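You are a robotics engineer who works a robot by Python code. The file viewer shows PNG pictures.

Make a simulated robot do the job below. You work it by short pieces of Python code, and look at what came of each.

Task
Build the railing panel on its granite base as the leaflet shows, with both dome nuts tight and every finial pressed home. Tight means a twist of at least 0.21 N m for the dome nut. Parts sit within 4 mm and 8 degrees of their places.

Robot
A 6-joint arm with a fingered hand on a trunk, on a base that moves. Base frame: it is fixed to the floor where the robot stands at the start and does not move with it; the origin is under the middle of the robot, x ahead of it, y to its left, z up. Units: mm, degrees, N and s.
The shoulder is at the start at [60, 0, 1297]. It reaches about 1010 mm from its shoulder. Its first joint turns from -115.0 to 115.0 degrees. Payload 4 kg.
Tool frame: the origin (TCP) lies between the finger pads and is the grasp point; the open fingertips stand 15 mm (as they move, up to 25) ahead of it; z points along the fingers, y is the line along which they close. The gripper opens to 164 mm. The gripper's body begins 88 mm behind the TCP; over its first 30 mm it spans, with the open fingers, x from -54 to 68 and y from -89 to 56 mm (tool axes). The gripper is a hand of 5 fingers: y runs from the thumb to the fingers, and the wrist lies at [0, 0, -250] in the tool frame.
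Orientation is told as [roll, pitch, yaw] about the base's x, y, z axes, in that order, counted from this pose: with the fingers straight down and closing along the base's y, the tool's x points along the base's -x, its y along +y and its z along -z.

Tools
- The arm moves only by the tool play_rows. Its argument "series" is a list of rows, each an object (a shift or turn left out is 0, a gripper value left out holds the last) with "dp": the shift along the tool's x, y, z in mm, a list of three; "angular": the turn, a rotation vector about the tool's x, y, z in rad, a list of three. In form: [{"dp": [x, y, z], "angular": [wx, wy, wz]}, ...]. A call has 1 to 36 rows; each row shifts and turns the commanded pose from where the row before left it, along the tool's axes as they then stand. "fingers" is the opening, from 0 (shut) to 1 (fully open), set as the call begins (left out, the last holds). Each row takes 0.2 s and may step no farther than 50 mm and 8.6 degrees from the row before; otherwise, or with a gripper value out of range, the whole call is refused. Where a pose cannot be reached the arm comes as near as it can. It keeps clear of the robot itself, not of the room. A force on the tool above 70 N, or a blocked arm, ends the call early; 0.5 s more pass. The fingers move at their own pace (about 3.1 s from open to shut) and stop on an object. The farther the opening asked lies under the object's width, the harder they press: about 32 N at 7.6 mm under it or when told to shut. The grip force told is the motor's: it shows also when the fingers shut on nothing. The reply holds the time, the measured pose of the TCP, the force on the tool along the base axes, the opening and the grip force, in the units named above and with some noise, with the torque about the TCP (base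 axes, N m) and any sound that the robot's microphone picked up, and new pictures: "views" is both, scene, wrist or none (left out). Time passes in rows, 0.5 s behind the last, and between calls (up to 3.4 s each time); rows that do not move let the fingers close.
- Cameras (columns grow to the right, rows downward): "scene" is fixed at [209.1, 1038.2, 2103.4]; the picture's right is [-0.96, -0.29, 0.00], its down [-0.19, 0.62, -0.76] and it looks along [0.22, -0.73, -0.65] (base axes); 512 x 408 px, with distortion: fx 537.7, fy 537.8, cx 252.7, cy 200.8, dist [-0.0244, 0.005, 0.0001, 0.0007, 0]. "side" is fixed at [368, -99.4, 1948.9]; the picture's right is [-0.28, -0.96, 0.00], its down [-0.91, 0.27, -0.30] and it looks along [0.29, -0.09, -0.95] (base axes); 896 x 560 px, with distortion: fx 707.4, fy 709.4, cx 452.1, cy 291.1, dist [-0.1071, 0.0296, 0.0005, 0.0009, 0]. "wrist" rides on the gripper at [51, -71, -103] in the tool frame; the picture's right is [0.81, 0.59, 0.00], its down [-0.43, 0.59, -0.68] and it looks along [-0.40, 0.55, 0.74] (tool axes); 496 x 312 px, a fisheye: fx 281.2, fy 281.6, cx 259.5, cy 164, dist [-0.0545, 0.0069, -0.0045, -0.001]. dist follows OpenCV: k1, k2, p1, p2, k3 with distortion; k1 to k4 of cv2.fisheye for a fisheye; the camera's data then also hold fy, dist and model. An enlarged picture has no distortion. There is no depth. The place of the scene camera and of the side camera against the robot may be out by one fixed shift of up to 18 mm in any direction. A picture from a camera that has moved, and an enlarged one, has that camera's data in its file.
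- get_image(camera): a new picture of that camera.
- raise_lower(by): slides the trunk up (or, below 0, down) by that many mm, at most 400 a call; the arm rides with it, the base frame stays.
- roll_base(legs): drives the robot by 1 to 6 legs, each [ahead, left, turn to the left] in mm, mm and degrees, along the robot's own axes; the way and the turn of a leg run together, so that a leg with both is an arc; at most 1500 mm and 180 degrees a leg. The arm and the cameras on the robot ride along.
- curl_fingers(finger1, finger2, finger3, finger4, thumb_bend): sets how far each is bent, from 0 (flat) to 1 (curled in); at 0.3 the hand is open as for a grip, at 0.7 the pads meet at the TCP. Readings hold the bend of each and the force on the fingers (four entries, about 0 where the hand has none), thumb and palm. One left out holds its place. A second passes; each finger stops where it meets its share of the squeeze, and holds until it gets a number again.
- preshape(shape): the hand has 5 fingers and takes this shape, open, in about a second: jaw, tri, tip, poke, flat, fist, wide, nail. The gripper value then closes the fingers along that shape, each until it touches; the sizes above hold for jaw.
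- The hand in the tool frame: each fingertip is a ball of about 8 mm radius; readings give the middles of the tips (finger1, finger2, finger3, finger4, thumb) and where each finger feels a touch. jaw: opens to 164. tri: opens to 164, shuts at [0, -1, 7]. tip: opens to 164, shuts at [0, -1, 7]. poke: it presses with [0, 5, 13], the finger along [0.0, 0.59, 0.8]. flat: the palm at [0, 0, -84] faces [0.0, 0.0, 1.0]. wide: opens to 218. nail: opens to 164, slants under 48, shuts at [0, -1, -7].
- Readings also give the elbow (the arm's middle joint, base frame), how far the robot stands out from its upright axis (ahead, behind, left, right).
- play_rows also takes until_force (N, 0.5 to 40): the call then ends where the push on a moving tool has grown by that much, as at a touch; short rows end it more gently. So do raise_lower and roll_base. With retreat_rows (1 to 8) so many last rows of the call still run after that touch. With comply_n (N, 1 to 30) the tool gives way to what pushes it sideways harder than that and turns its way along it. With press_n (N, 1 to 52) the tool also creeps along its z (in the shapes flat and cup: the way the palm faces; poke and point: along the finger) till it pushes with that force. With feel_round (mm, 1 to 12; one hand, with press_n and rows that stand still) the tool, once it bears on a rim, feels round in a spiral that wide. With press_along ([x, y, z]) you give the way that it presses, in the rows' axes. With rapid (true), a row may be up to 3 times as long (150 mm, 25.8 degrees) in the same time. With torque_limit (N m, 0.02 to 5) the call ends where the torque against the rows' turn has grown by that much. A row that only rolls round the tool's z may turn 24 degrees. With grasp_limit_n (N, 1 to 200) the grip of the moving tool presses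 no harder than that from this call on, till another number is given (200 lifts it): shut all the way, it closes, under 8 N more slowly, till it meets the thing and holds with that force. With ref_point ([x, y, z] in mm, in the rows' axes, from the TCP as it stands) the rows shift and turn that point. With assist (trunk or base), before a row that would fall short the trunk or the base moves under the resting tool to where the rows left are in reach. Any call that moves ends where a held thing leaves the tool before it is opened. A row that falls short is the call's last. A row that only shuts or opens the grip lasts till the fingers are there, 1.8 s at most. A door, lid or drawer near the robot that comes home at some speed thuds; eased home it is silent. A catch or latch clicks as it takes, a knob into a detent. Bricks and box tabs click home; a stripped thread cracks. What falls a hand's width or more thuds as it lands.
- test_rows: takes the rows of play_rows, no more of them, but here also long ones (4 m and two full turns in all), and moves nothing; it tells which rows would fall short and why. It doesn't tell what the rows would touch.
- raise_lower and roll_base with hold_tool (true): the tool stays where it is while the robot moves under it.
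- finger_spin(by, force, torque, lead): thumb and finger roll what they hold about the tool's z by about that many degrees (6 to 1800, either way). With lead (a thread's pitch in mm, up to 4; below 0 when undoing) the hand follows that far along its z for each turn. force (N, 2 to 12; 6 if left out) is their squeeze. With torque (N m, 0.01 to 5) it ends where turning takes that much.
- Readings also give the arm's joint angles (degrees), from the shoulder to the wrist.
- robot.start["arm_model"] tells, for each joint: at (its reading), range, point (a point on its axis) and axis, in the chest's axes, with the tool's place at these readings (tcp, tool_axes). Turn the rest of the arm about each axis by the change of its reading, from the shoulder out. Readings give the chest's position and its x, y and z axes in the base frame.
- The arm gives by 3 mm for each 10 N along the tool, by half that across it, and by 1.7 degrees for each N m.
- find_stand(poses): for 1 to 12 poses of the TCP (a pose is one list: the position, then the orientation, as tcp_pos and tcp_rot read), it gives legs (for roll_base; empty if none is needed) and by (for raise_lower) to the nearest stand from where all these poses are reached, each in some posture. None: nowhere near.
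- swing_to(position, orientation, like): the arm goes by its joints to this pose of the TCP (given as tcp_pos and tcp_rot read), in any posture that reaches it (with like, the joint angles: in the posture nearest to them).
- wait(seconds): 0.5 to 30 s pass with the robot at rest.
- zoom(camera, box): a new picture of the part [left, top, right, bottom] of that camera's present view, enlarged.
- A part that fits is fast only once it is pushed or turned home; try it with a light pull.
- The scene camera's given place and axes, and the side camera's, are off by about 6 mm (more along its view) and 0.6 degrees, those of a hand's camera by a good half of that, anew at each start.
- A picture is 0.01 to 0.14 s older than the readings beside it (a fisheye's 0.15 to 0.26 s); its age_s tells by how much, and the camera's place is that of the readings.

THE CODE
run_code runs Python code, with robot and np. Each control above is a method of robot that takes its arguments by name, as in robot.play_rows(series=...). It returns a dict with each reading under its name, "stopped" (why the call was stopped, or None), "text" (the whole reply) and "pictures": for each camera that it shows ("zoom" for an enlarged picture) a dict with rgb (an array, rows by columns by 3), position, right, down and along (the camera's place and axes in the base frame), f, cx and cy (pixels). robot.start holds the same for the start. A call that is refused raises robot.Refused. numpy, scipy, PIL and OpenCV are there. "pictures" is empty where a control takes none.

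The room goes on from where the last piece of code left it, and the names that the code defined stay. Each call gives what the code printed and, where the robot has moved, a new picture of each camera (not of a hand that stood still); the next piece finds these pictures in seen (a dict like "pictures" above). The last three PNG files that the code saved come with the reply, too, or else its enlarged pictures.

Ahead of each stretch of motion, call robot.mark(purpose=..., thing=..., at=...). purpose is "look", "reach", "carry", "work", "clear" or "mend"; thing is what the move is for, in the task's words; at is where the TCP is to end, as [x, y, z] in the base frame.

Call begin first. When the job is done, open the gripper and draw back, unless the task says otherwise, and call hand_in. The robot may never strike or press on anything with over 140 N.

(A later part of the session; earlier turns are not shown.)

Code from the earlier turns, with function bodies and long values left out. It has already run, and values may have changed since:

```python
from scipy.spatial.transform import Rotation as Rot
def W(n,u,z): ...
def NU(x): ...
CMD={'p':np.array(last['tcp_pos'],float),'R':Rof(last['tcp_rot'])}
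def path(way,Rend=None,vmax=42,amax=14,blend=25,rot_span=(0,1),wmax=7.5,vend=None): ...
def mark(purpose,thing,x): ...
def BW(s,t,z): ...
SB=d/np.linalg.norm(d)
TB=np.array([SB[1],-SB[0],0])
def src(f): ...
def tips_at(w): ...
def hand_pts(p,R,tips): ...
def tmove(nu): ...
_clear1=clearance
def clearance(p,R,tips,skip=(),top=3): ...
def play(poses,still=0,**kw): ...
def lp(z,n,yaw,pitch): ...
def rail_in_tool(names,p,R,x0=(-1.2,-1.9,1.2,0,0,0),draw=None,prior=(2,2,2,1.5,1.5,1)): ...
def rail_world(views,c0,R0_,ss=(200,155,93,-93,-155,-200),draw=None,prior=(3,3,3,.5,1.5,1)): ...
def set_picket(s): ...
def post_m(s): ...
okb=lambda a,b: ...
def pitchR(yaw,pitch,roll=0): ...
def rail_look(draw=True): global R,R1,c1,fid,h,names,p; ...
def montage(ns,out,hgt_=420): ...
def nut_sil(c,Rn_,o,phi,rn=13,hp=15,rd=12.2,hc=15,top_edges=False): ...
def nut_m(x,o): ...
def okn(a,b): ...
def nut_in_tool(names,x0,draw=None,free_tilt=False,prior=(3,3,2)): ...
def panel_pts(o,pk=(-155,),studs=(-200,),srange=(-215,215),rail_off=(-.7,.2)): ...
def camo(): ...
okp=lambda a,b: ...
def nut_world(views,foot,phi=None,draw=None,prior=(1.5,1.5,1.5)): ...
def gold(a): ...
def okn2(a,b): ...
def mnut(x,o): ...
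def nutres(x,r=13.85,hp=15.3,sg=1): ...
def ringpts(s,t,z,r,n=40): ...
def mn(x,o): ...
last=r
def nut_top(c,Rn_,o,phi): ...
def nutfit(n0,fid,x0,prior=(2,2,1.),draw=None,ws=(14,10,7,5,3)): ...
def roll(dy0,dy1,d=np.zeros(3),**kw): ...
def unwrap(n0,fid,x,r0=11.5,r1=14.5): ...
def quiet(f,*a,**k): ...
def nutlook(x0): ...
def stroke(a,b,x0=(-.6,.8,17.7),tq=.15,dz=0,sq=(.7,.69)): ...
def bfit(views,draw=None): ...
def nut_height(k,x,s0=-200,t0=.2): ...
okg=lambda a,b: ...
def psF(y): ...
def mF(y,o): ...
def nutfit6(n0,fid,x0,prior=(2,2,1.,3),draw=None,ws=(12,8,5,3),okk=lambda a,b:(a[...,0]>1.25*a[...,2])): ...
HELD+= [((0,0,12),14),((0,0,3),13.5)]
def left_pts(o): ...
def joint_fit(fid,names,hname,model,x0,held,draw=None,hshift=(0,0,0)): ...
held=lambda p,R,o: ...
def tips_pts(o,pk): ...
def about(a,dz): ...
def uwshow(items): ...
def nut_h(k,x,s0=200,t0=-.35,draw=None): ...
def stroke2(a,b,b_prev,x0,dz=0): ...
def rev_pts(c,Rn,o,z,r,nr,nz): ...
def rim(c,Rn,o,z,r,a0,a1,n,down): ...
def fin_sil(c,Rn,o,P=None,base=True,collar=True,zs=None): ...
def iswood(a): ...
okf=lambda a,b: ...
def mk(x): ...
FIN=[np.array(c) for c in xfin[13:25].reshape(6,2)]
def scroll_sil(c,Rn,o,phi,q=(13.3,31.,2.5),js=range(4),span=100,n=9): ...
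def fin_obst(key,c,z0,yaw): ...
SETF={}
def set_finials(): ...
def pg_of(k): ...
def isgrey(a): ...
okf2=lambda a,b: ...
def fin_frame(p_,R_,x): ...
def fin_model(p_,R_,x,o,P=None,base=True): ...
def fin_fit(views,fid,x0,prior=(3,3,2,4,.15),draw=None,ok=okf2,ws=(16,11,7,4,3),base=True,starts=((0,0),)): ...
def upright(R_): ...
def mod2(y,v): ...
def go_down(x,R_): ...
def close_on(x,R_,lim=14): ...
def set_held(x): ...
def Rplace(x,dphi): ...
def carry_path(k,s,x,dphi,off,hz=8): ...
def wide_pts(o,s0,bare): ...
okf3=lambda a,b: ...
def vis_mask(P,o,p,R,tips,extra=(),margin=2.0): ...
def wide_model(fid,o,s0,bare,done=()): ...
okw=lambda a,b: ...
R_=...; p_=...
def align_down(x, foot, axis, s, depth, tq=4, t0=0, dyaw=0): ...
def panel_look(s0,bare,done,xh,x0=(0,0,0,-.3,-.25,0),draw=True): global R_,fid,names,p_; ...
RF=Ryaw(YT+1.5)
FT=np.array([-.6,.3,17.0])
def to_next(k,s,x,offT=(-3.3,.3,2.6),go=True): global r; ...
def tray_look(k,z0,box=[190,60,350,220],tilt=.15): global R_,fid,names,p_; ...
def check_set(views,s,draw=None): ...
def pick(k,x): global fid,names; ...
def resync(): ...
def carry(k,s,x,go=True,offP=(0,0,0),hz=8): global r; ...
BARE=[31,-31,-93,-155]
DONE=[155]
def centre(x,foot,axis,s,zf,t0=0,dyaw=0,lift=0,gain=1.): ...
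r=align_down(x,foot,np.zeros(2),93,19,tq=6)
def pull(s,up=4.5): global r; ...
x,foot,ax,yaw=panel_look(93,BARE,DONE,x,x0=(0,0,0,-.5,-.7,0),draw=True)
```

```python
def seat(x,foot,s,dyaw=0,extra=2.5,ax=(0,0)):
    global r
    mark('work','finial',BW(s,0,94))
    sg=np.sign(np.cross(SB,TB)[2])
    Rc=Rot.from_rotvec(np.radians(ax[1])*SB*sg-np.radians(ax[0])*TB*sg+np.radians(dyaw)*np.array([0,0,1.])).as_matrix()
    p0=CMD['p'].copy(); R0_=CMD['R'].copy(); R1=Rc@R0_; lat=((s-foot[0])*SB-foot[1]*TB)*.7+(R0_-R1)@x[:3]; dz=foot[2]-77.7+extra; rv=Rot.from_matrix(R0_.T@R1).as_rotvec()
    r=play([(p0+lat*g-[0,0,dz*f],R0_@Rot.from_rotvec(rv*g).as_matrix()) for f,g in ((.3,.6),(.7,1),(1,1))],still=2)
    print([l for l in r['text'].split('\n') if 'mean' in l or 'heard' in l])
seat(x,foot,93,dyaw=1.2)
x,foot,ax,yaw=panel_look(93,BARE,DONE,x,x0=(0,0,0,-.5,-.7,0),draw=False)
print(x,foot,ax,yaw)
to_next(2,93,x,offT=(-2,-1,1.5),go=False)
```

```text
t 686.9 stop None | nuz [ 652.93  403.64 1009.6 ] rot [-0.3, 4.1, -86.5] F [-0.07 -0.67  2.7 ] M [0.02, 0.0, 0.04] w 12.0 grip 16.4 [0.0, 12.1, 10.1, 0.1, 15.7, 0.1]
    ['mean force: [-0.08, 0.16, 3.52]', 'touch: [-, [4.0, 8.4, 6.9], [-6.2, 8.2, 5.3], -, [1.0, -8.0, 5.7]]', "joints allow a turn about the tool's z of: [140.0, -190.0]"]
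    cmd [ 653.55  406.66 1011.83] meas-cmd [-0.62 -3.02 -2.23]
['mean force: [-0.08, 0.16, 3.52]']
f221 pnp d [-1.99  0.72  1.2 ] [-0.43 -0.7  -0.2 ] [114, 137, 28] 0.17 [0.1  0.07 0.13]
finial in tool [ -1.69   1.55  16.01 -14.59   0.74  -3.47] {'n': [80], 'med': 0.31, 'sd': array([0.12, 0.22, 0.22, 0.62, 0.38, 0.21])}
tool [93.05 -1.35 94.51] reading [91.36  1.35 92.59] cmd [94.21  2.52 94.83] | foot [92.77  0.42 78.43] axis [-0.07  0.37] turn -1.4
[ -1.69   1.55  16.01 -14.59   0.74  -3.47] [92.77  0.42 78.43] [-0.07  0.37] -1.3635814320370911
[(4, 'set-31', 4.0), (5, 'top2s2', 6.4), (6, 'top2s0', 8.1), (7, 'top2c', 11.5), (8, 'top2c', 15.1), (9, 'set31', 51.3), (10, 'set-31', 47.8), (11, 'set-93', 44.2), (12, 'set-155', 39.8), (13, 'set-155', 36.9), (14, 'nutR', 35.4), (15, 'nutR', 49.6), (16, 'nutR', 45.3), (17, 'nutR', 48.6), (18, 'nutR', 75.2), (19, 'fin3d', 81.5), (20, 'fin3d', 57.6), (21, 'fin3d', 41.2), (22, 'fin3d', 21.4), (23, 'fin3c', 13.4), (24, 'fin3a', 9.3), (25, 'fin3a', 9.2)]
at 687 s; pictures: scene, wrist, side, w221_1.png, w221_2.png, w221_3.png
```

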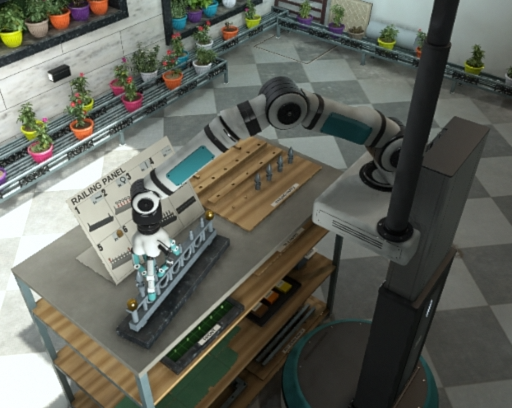

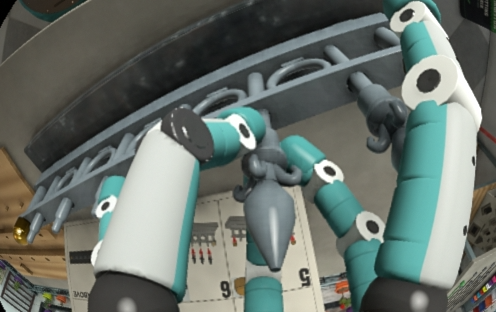

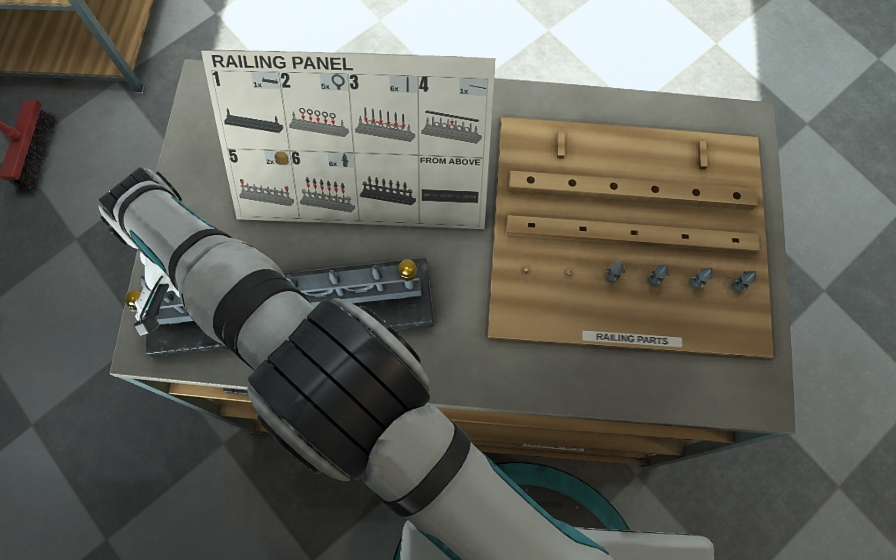

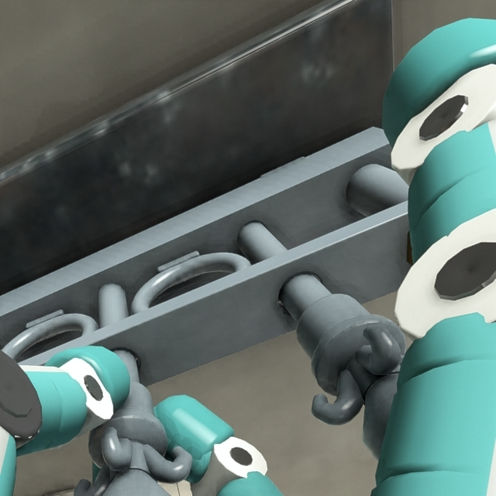

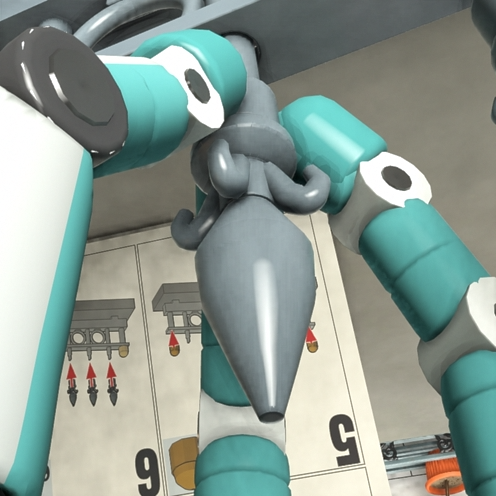

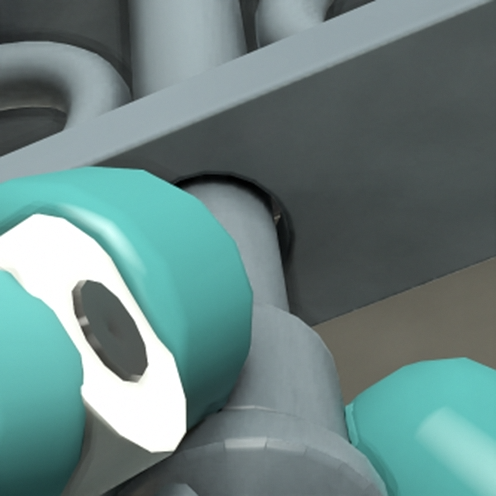

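```python
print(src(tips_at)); print(tips_at(44)); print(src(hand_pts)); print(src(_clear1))
for dyw in (0,-2,-4):
  for dz in (0,3,6):
    R1=Rot.from_rotvec([0,0,np.radians(dyw)]).as_matrix()@R_
    print(dyw,dz,clearance(p_+[0,0,dz],R1,tips_at(44),top=4))
```

```text
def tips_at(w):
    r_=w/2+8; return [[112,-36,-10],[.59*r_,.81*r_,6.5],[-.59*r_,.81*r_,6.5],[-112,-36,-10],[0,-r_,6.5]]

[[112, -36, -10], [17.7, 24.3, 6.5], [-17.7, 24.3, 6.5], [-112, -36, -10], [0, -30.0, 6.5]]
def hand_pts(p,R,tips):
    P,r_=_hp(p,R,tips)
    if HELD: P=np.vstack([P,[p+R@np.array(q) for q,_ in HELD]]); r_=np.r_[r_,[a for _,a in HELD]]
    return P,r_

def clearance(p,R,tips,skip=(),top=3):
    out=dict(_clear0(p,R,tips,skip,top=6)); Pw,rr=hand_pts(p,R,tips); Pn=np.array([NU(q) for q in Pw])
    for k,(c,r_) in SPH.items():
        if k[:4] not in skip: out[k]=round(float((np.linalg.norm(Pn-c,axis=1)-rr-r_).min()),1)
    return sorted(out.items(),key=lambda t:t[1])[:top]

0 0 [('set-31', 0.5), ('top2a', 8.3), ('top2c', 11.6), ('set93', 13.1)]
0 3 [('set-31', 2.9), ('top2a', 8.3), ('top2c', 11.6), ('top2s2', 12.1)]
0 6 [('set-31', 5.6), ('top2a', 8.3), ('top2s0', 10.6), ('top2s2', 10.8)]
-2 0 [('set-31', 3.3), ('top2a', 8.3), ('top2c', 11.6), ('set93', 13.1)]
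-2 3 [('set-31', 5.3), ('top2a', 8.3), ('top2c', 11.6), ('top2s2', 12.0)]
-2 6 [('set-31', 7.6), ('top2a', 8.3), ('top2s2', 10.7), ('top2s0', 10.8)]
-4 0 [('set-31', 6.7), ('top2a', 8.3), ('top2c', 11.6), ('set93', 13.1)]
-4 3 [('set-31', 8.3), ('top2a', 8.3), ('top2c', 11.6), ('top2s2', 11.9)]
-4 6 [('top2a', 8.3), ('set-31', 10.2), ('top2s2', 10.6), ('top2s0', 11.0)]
at 687 s; pictures: none, as the robot has not moved
```

```python
def to_next(k,s,x,offT=(-2,-1,1.5),go=True,dyo=0):
    global r
    SETF[k-1]=s; HELD.clear(); set_finials()
    p0=CMD['p'].copy(); R0_=CMD['R'].copy(); dd=R0_@np.array([x[0]+.3,x[1]-.8,0])*.8; true_off=p_-p0
    pre=[(p0+dd*f+[0,0,z],Rot.from_rotvec([0,0,np.radians(dyo*g)]).as_matrix()@R0_) for f,z,g in ((0,1,0),(0,3,.1),(.5,4,.5),(1,5,.85),(1,8,1))]
    CMD['p']=pre[-1][0].copy(); CMD['R']=pre[-1][1].copy(); c=NU(CMD['p'])
    hov=W(*(FIN[k]-np.array(offT[:2])),859.7+60-offT[2])-RF@np.array([FT[0],FT[1],0])
    way=[W(c[0],c[1],1078),W(722,20,1046),hov+[0,0,78],hov] if c[1]>150 else [W(c[0],c[1],1080),hov+[0,0,84],hov]
    ps=pre+path(way,RF,vmax=48,amax=12,blend=[16,70,30] if len(way)==4 else [16,34],rot_span=(.2,.75),vend=8); CMD['p']=p0; CMD['R']=R0_
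    n=len(ps); cl=[]
    for j,(p,R) in enumerate(ps):
        f=j/(n-1); off=true_off*np.array([1,1,0])*(1-f)+(W(*offT)-W(0,0,0))*f-np.array([0,0,2.])*(1-f); cl.append((j,)+tuple(clearance(p+off,R,tips_at(44),top=1)[0]))
    print(cl[2:])
    if not go: return
    assert min(c_[2] for c_ in cl[2:])>2
    mark('clear','finial',ps[8][0]); mark('reach','finial',hov-[0,0,43])
    r=play(ps,fingers=.27,grasp_limit_n=16); print(r['fingertips'])
to_next(2,93,x,go=False,dyo=-6)
```

```text
[(2, 'set-31', 4.4), (3, 'set-31', 7.9), (4, 'top2a', 9.3), (5, 'top2s2', 5.8), (6, 'top2s2', 8.0), (7, 'top2c', 10.9), (8, 'top2c', 18.9), (9, 'top2d', 42.3), (10, 'set-31', 46.8), (11, 'set-93', 43.3), (12, 'set-155', 38.3), (13, 'set-155', 36.6), (14, 'nutR', 34.8), (15, 'nutR', 50.5), (16, 'nutR', 43.6), (17, 'nutR', 47.8), (18, 'nutR', 75.4), (19, 'fin3d', 80.8), (20, 'fin3d', 57.1), (21, 'fin3d', 40.8), (22, 'fin3d', 21.3), (23, 'fin3c', 13.3), (24, 'fin3a', 9.3), (25, 'fin3a', 9.2)]
at 687 s; pictures: none, as the robot has not moved
```

```python
to_next(2,93,x,go=True,dyo=-6)
DONE=[155,93]
x=tray_look(2,60)
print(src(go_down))
```

```text
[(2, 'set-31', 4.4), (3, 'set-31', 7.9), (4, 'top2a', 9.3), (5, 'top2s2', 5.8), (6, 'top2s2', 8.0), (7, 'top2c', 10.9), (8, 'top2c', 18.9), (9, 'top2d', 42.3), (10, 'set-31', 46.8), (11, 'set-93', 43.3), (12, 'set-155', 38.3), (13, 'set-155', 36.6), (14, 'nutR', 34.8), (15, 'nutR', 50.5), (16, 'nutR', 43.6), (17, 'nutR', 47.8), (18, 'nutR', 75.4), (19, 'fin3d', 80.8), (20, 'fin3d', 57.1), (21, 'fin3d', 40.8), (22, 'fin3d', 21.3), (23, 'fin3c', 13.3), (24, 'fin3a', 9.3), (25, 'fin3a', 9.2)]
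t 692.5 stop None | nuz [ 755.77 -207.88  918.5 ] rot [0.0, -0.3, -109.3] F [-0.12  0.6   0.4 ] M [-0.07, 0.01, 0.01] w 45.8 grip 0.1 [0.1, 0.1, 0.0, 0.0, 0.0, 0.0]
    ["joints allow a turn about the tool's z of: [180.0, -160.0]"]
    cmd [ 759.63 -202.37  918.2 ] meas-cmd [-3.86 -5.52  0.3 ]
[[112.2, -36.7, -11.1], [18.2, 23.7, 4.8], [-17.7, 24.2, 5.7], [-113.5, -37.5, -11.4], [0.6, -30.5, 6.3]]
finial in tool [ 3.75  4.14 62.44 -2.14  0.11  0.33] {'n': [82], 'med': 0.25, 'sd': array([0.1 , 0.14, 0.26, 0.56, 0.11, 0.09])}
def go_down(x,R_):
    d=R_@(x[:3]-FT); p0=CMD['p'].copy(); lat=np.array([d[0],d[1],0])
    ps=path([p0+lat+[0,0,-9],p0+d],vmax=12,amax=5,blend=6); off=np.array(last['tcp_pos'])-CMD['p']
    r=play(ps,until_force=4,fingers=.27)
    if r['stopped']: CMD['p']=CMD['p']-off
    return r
at 693 s; pictures: scene, wrist, side, w222_0.png, o1.png
```

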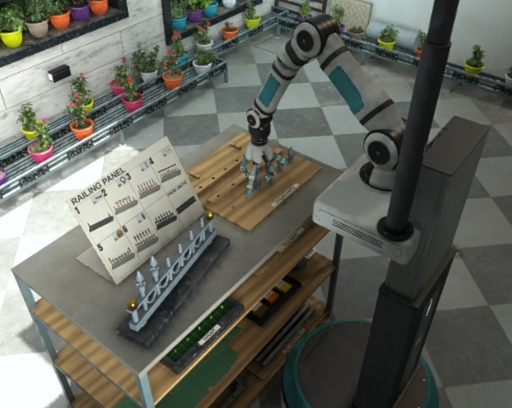

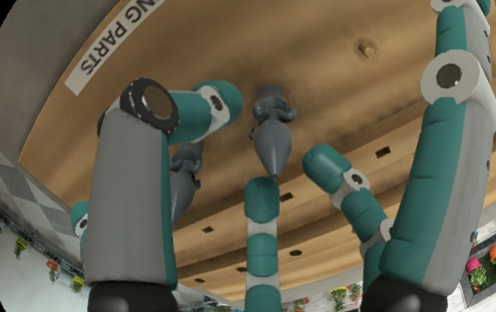

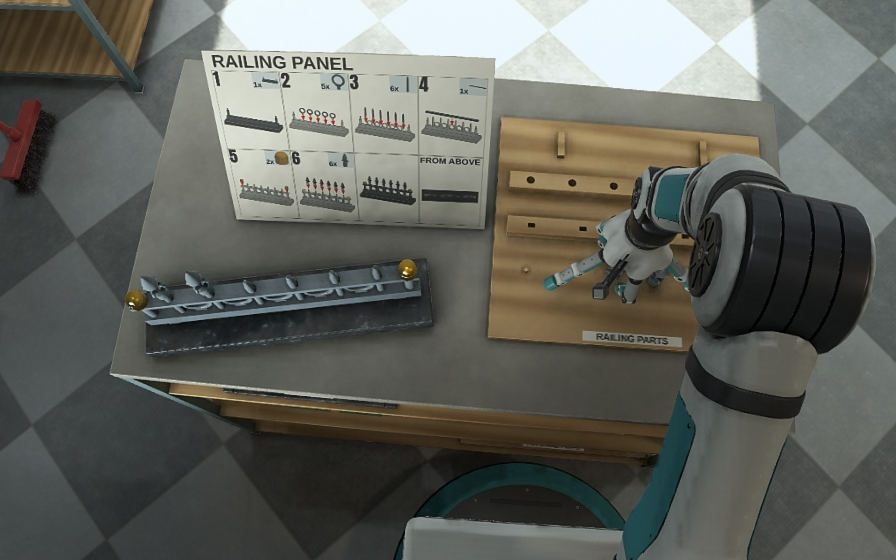

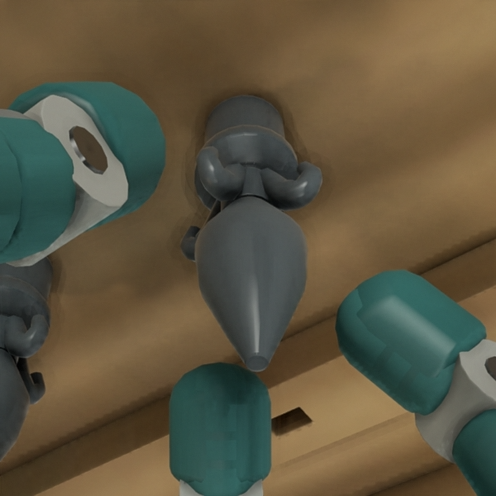

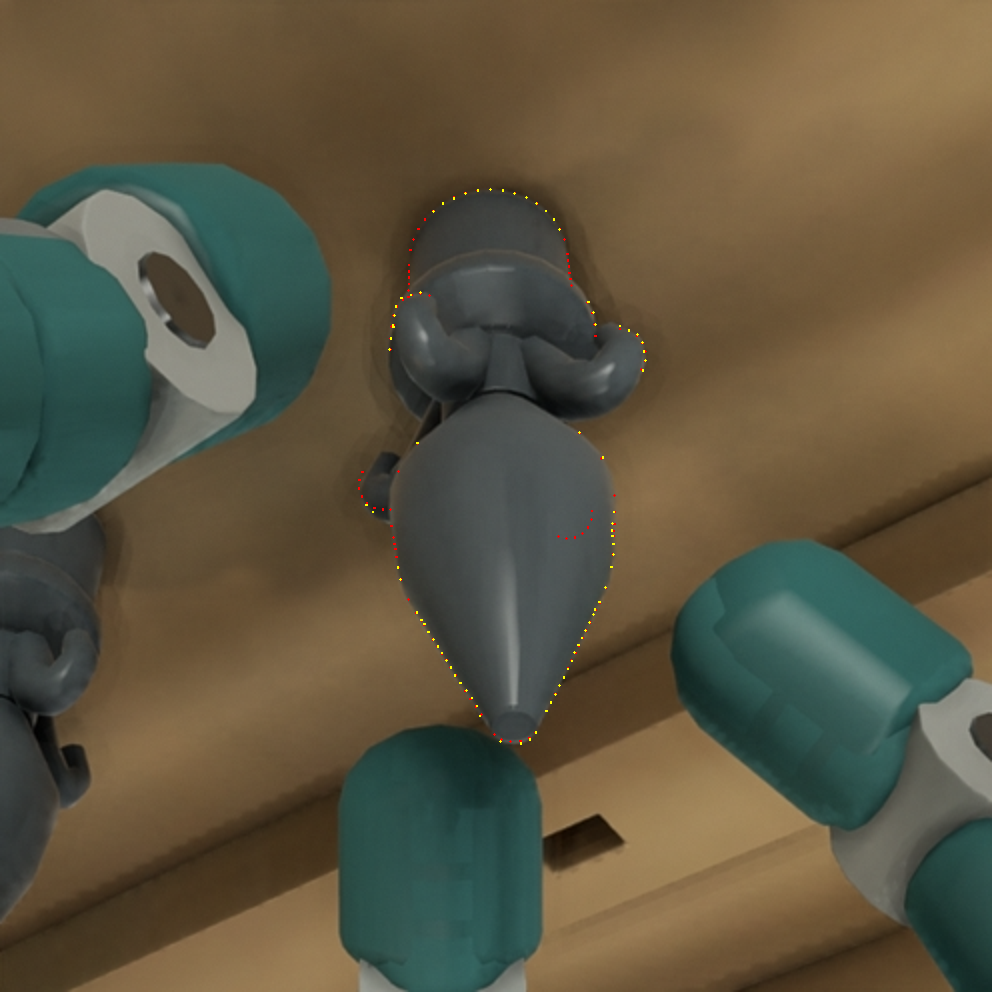

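```python
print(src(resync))
xh=pick(2,x)
print(xh)
carry(2,31,xh,go=False)
```

```text
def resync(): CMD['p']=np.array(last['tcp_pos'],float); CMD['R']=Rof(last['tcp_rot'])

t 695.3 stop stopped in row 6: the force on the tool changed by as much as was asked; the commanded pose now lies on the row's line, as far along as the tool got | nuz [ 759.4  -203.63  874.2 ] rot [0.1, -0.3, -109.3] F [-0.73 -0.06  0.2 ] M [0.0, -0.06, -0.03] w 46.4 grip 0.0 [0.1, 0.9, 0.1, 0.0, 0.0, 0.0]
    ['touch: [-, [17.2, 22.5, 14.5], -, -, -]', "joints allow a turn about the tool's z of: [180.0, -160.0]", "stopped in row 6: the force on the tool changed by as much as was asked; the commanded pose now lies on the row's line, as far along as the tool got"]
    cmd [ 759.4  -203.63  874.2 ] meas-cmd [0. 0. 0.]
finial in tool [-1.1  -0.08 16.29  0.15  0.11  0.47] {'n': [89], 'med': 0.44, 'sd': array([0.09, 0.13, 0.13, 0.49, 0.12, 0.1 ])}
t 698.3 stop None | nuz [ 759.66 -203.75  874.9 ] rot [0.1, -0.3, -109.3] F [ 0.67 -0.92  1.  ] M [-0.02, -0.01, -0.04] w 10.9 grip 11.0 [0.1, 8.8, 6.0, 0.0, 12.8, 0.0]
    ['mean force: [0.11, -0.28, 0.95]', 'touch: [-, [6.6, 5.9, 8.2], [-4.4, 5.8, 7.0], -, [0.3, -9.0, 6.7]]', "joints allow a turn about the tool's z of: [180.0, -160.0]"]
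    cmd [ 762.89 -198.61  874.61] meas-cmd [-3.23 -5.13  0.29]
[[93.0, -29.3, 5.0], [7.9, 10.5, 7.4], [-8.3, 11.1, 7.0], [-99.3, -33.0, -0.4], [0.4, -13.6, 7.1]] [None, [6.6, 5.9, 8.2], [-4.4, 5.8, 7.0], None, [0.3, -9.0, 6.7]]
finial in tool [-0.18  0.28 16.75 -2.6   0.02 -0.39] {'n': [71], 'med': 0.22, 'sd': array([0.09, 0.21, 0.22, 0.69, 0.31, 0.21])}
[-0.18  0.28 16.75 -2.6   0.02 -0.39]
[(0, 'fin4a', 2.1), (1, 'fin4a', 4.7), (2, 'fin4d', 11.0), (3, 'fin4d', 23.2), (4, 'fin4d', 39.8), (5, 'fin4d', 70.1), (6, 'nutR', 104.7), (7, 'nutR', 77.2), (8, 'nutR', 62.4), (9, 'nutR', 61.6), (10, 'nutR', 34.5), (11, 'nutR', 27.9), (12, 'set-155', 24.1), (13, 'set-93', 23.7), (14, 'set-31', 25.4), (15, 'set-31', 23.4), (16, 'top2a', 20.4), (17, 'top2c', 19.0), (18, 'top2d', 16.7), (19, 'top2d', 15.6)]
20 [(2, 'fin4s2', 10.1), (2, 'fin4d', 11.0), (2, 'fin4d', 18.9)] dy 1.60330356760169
at 698 s; pictures: scene, wrist, side, w223_0.png, w224_0.png, o1.png
```

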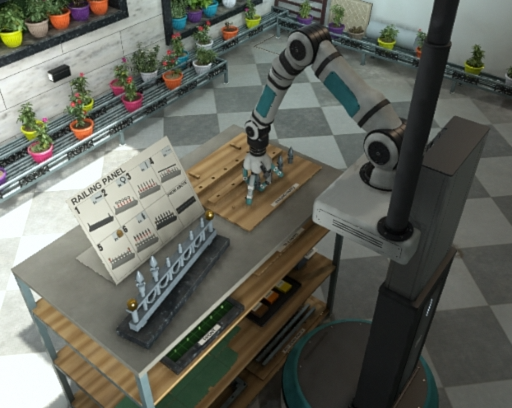

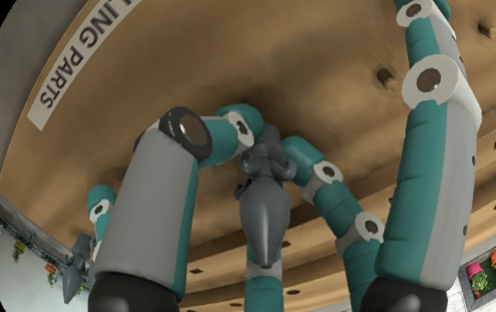

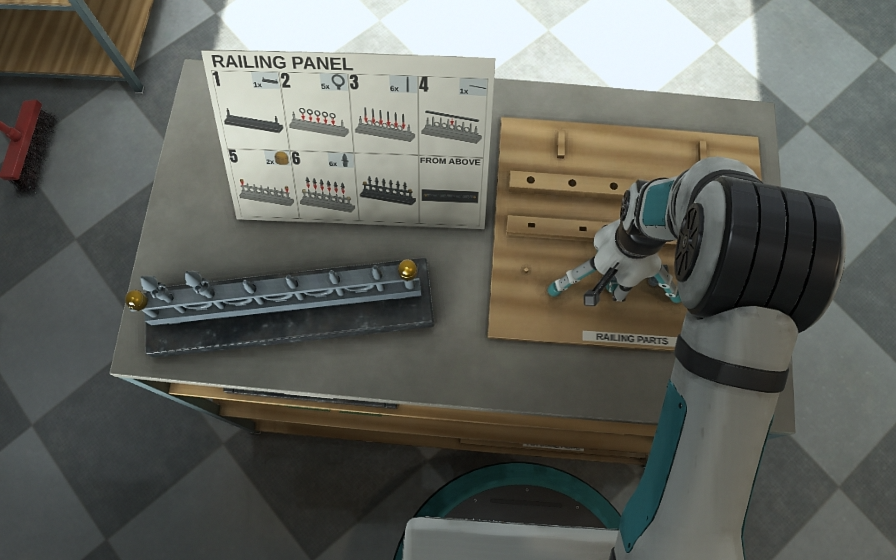

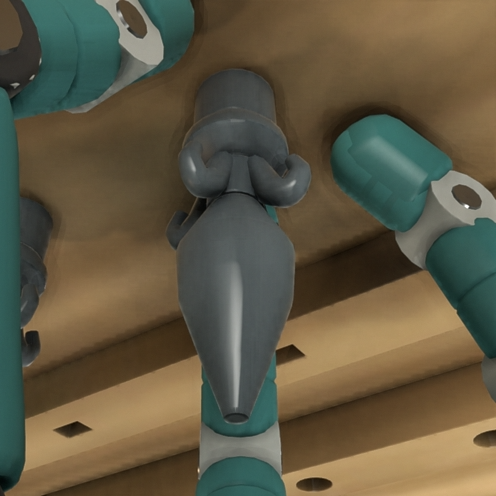

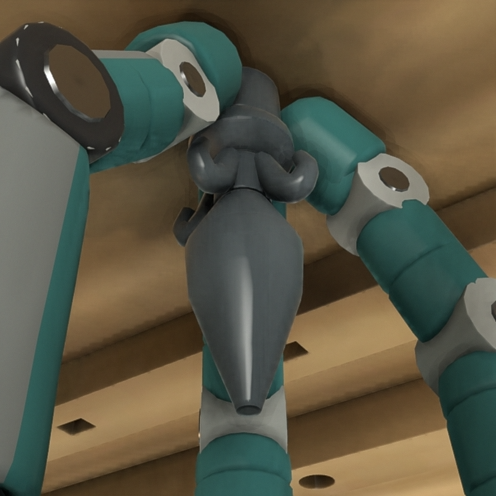

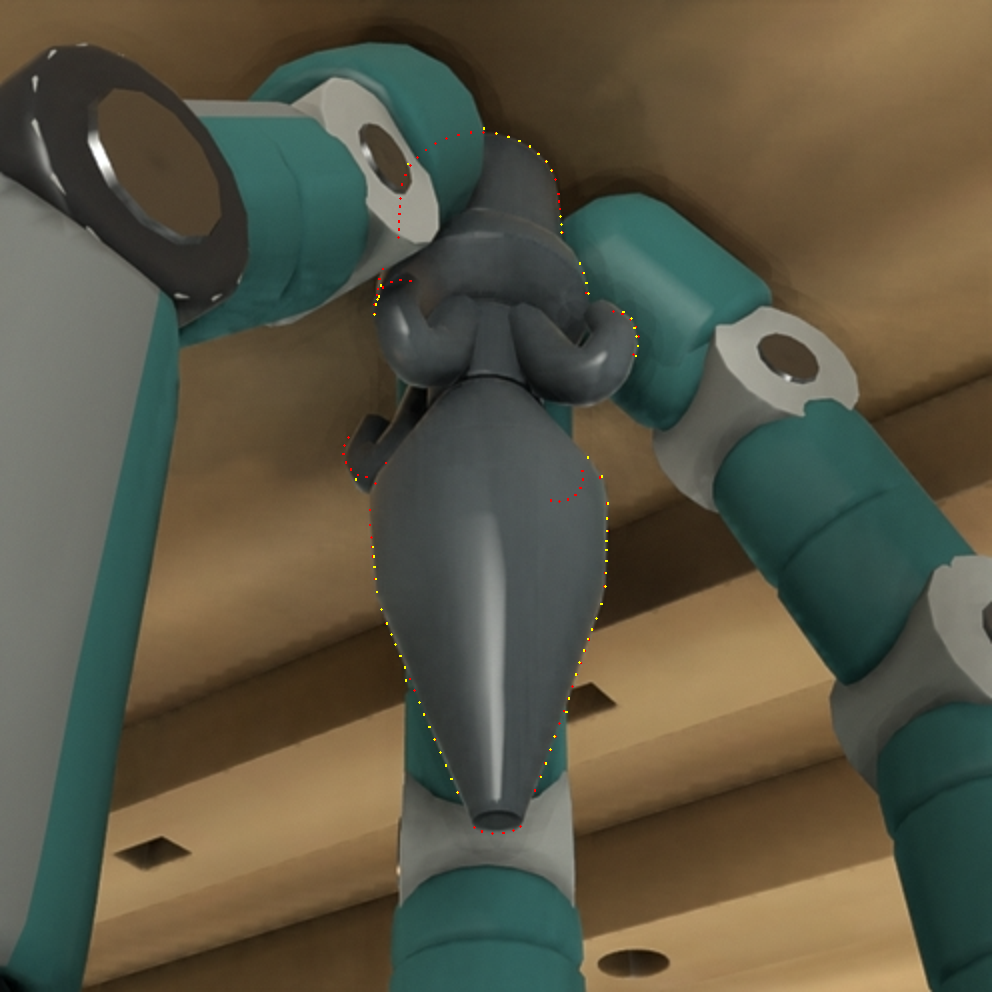

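```python
carry(2,31,xh,go=True,hz=10)
HELD.clear(); BARE=[-31,-93,-155]
x,foot,ax,yaw=panel_look(31,BARE,DONE,xh,x0=(0,0,0,-.3,-.6,0),draw=True)
print(x,foot,ax,yaw)
```

```text
[(0, 'fin4a', 2.1), (1, 'fin4a', 4.7), (2, 'fin4d', 11.0), (3, 'fin4d', 23.2), (4, 'fin4d', 39.8), (5, 'fin4d', 70.2), (6, 'nutR', 104.7), (7, 'nutR', 77.2), (8, 'nutR', 62.5), (9, 'nutR', 61.8), (10, 'nutR', 35.0), (11, 'nutR', 28.7), (12, 'set-155', 25.2), (13, 'set-93', 25.1), (14, 'set-31', 26.9), (15, 'set-31', 25.1), (16, 'top2a', 20.8), (17, 'top2c', 19.6), (18, 'top2d', 17.4), (19, 'top2d', 16.3)]
20 [(2, 'fin4s2', 10.1), (2, 'fin4d', 11.0), (2, 'fin4d', 18.9)] dy 1.60330356760169
t 702.8 stop None | nuz [ 660.99  346.09 1032.6 ] rot [-0.4, 0.6, -98.3] F [ 0.51  1.48 -1.3 ] M [0.02, 0.03, 0.01] w 11.1 grip 16.2 [0.0, 10.7, 7.3, 0.1, 16.3, 0.0]
    ['touch: [-, [6.9, 5.9, 6.2], [-4.7, 6.1, 6.3], -, [1.2, -9.7, 7.2]]', "joints allow a turn about the tool's z of: [130.0, -210.0]"]
    cmd [ 662.52  344.09 1033.26] meas-cmd [-1.52  2.   -0.66]
[[88.6, -28.5, 5.4], [8.3, 10.9, 7.1], [-7.0, 9.4, 5.9], [-99.3, -33.0, -0.4], [0.4, -13.6, 7.1]]
f225 pnp d [-0.2  -0.35  0.43] [-0.49 -0.72 -0.09] [107, 124, 19] 0.12 [0.12 0.13 0.22]
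finial in tool [ 0.11  0.03 16.5  -1.88 -1.03 -4.39] {'n': [81], 'med': 0.19, 'sd': array([0.09, 0.16, 0.21, 0.49, 0.26, 0.14])}
tool [ 33.23  -2.25 116.28] reading [ 33.32  -1.41 115.59] cmd [ 31.06  -0.29 116.25] | foot [33.4  -2.1  99.78] axis [ 4.14 -1.57] turn -0.4
[ 0.11  0.03 16.5  -1.88 -1.03 -4.39] [33.4  -2.1  99.78] [ 4.14 -1.57] -0.4250791753366831
at 703 s; pictures: scene, wrist, side, p1.png, p2.png, o1.png
```

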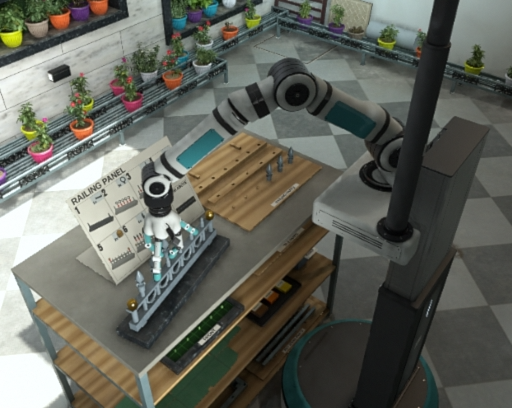

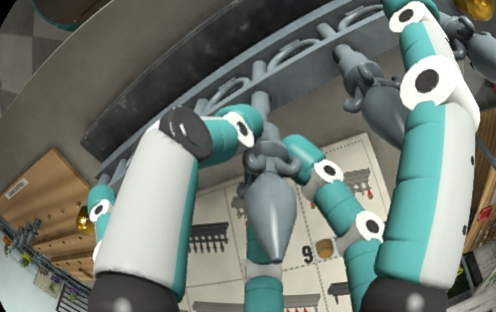

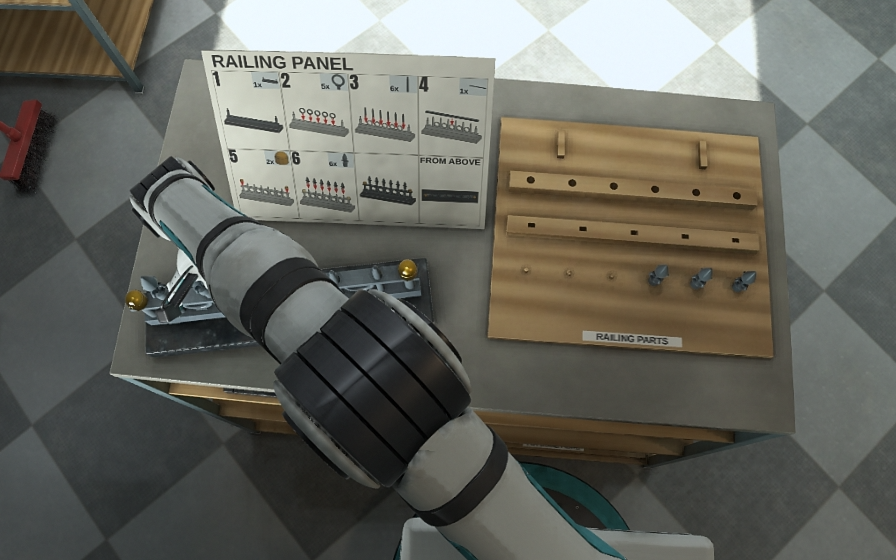

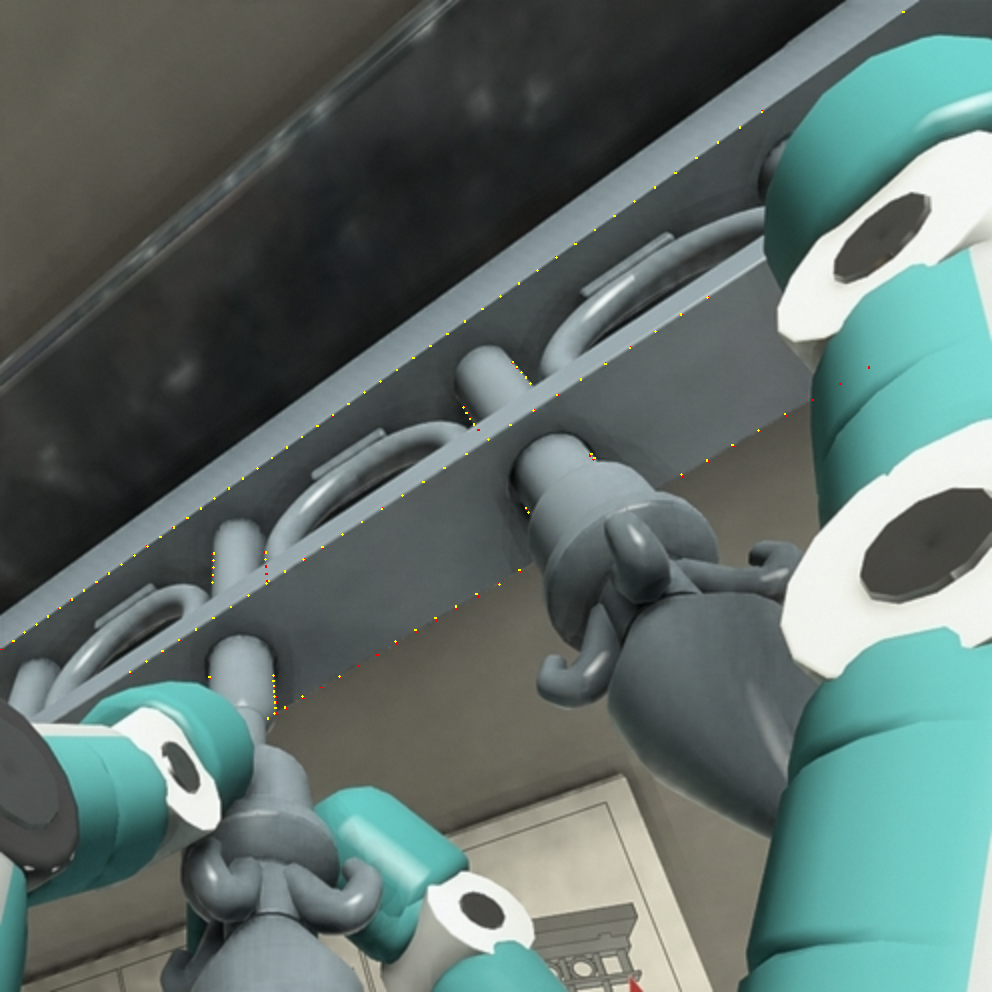

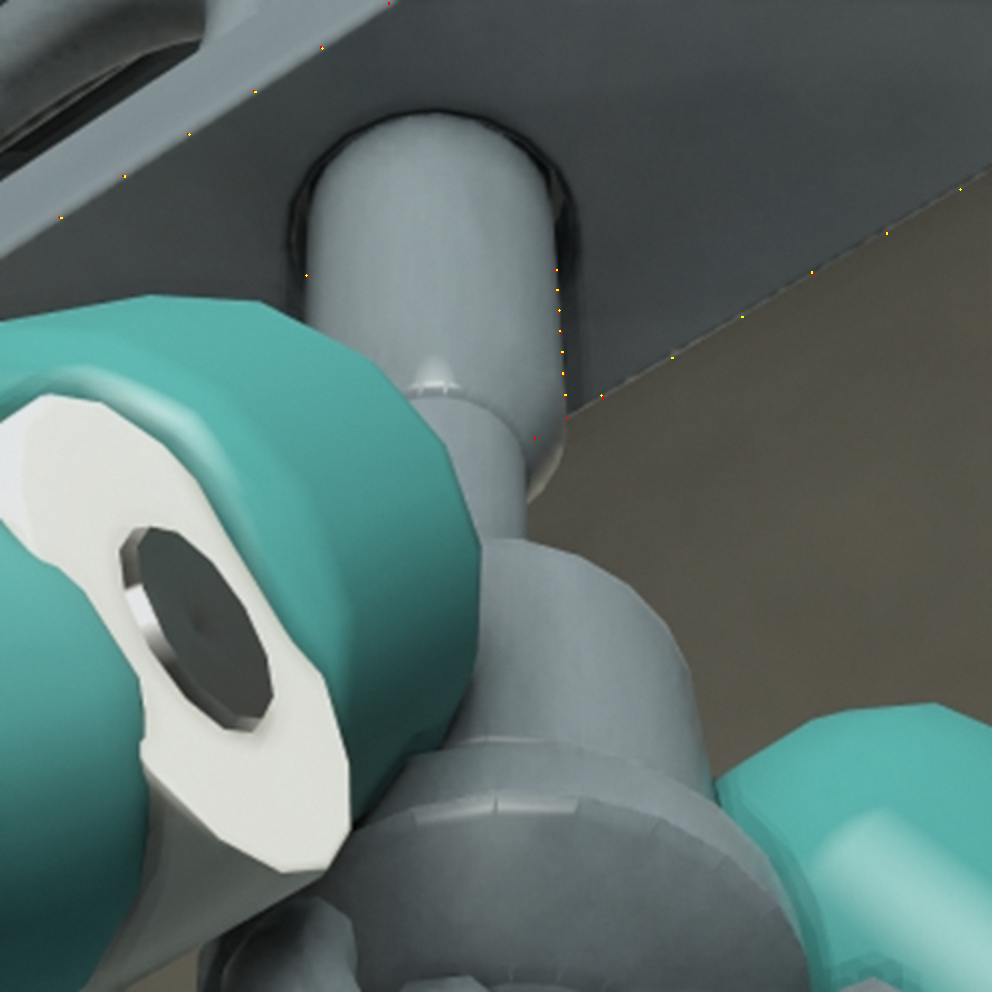

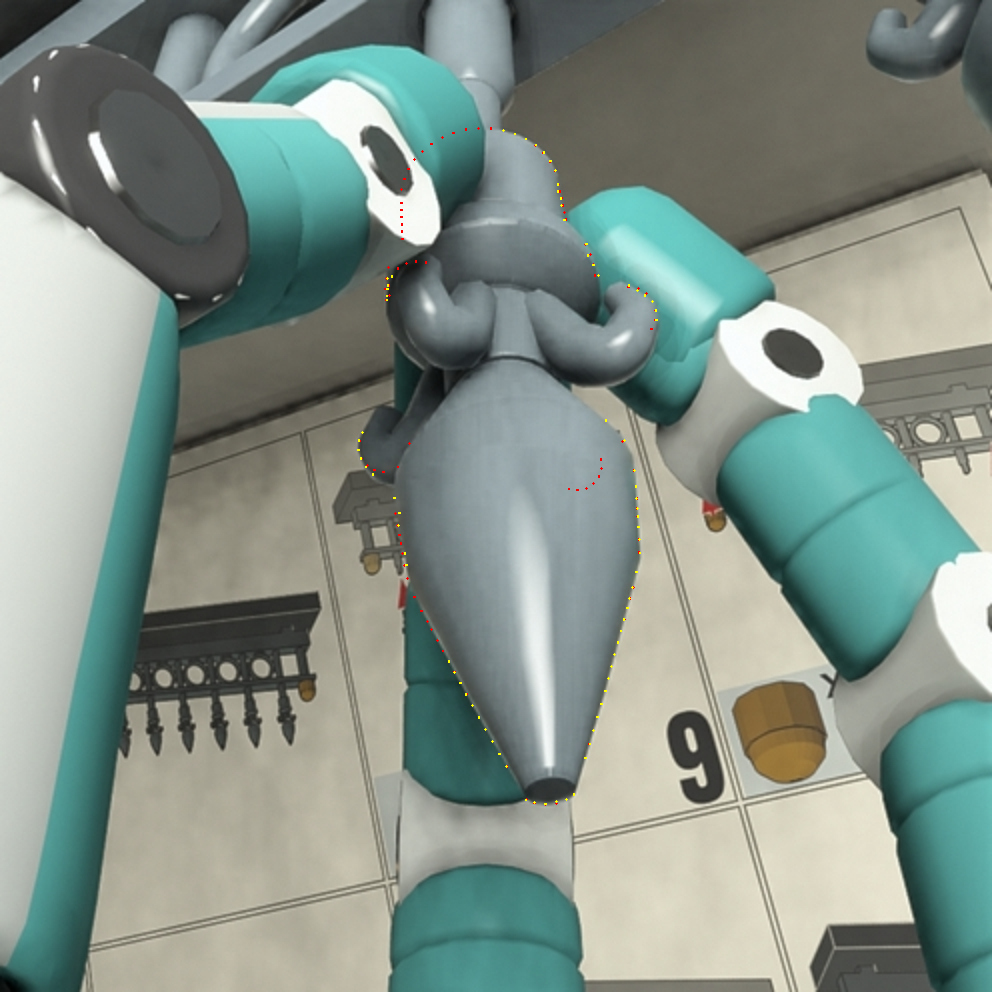

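```python
def seat_clear(x,foot,ax,s,dyaw=0):
    sg=np.sign(np.cross(SB,TB)[2])
    Rc=Rot.from_rotvec(np.radians(ax[1])*SB*sg-np.radians(ax[0])*TB*sg+np.radians(dyaw)*np.array([0,0,1.])).as_matrix()
    R1=Rc@R_; p1=BW(s,0,76.5)-R1@x[:3]
    c=clearance(p1,R1,np.array(last['fingertips']),skip=(f'set{s}',),top=3); print('clear at seat',c); return c[0][1]
assert seat_clear(x,foot,ax,31)>4
mark('carry','finial',BW(31,0,94))
r=centre(x,foot,ax,31,93)
x,foot,ax,yaw=panel_look(31,BARE,DONE,x,x0=(0,0,0,-.4,-.7,0),draw=False)
print(x,foot,ax,yaw)
```

```text
clear at seat [('top2d', 10.8), ('top2c', 12.6), ('top2a', 15.4)]
t 703.7 stop None | nuz [ 665.26  343.   1026.  ] rot [-2.0, 4.4, -98.4] F [-0.02 -0.22 -0.1 ] M [0.01, 0.01, 0.01] w 11.2 grip 15.9 [0.1, 11.0, 6.7, 0.1, 16.1, 0.0]
    ['touch: [-, [7.3, 5.4, 7.2], [-5.0, 6.1, 6.2], -, [1.8, -10.2, 7.1]]', "joints allow a turn about the tool's z of: [140.0, -200.0]"]
    cmd [ 665.69  341.04 1026.41] meas-cmd [-0.43  1.96 -0.41]
f226 pnp d [-1.33 -0.22  1.25] [-0.59 -0.77 -0.12] [101, 121, 20] 0.09 [0.13 0.12 0.24]
finial in tool [ 0.25 -0.03 16.41 -1.98 -1.81 -4.43] {'n': [80], 'med': 0.3, 'sd': array([0.1 , 0.17, 0.23, 0.49, 0.27, 0.15])}
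tool [ 29.91   0.36 110.13] reading [ 29.48   2.2  108.99] cmd [ 27.47   2.26 109.41] | foot [31.27 -0.02 93.78] axis [ 0.51 -0.74] turn -0.5
[ 0.25 -0.03 16.41 -1.98 -1.81 -4.43] [31.27 -0.02 93.78] [ 0.51 -0.74] -0.5045821105294753
at 704 s; pictures: scene, wrist, side, w226_1.png, w226_2.png, w226_3.png
```

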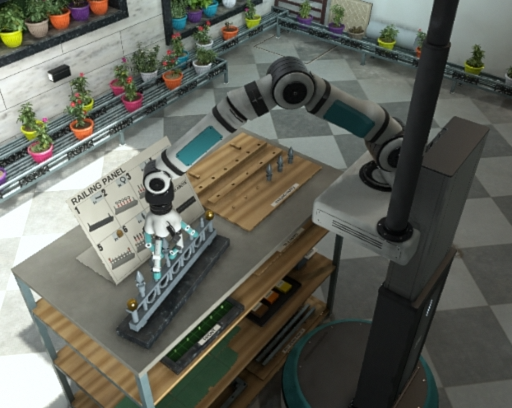

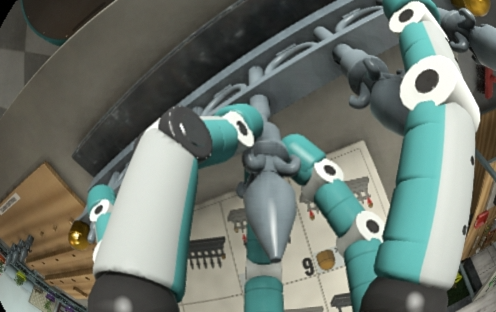

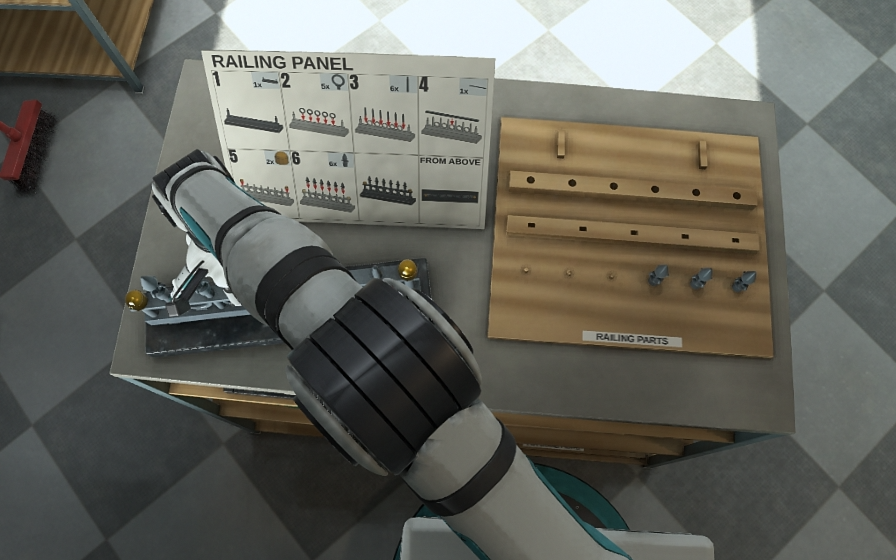

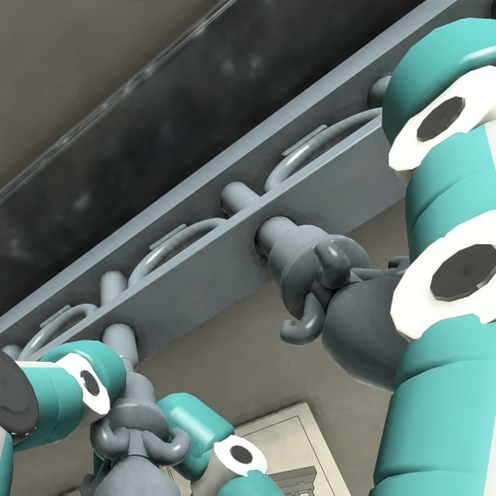

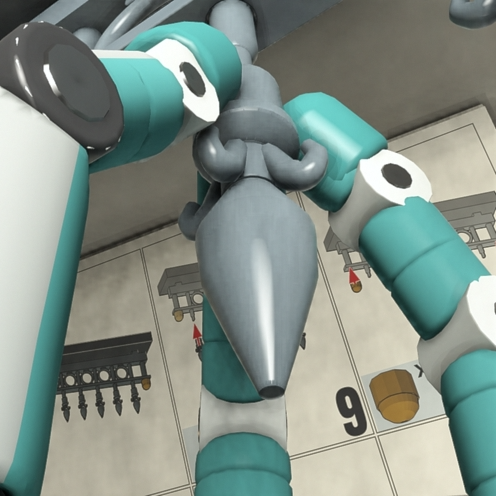

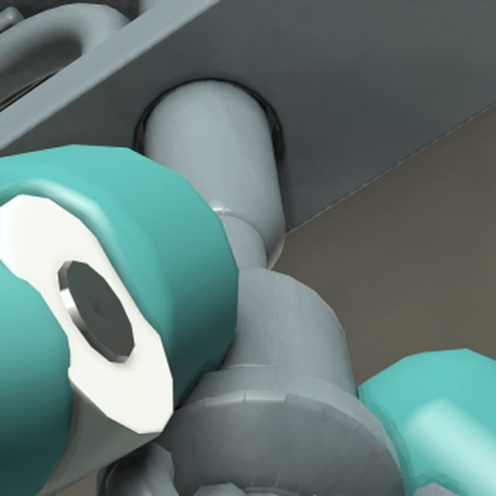

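```python
mark('work','finial',BW(31,0,94))
r=align_down(x,foot,np.zeros(2),31,foot[2]-72.5,tq=6,t0=-.3)
print([l for l in r['text'].split('\n') if 'heard' in l or 'sound' in l])
x,foot,ax,yaw=panel_look(31,BARE,DONE,x,x0=(0,0,0,-.5,-.7,0),draw=False)
print(x,foot,ax,yaw)
```

```text
t 706.2 stop stopped in row 10: the force on the tool changed by as much as was asked; the commanded pose now lies on the row's line, as far along as the tool got | nuz [ 664.41  341.83 1010.2 ] rot [-1.9, 4.4, -98.4] F [ 0.2  -0.25  0.4 ] M [-0.02, -0.02, -0.01] w 11.2 grip 15.8 [0.0, 12.1, 5.8, 0.0, 16.4, 0.0]
    ['touch: [-, [6.4, 5.0, 7.2], [-5.2, 6.0, 6.0], -, [0.9, -8.7, 7.4]]', "joints allow a turn about the tool's z of: [140.0, -200.0]", 'heard: snap', "stopped in row 10: the force on the tool changed by as much as was asked; the commanded pose now lies on the row's line, as far along as the tool got"]
    cmd [ 664.41  341.83 1010.2 ] meas-cmd [0. 0. 0.]
['heard: snap']
f227 pnp d [-0.46  0.99  0.95] [-0.46 -0.72 -0.1 ] [94, 109, 21] 0.12 [0.12 0.09 0.21]
finial in tool [-0.25  0.32 16.04 -5.41 -0.92 -4.05] {'n': [76], 'med': 0.39, 'sd': array([0.12, 0.23, 0.24, 0.62, 0.38, 0.21])}
tool [29.72  0.67 94.54] reading [28.49  1.16 93.19] cmd [26.48  1.22 93.61] | foot [30.59  0.67 78.51] axis [0.04 0.14] turn -3.9
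[-0.25  0.32 16.04 -5.41 -0.92 -4.05] [30.59  0.67 78.51] [0.04 0.14] -3.871196976345009
at 706 s; pictures: scene, wrist, side, w227_1.png, w227_2.png, w227_3.png
```

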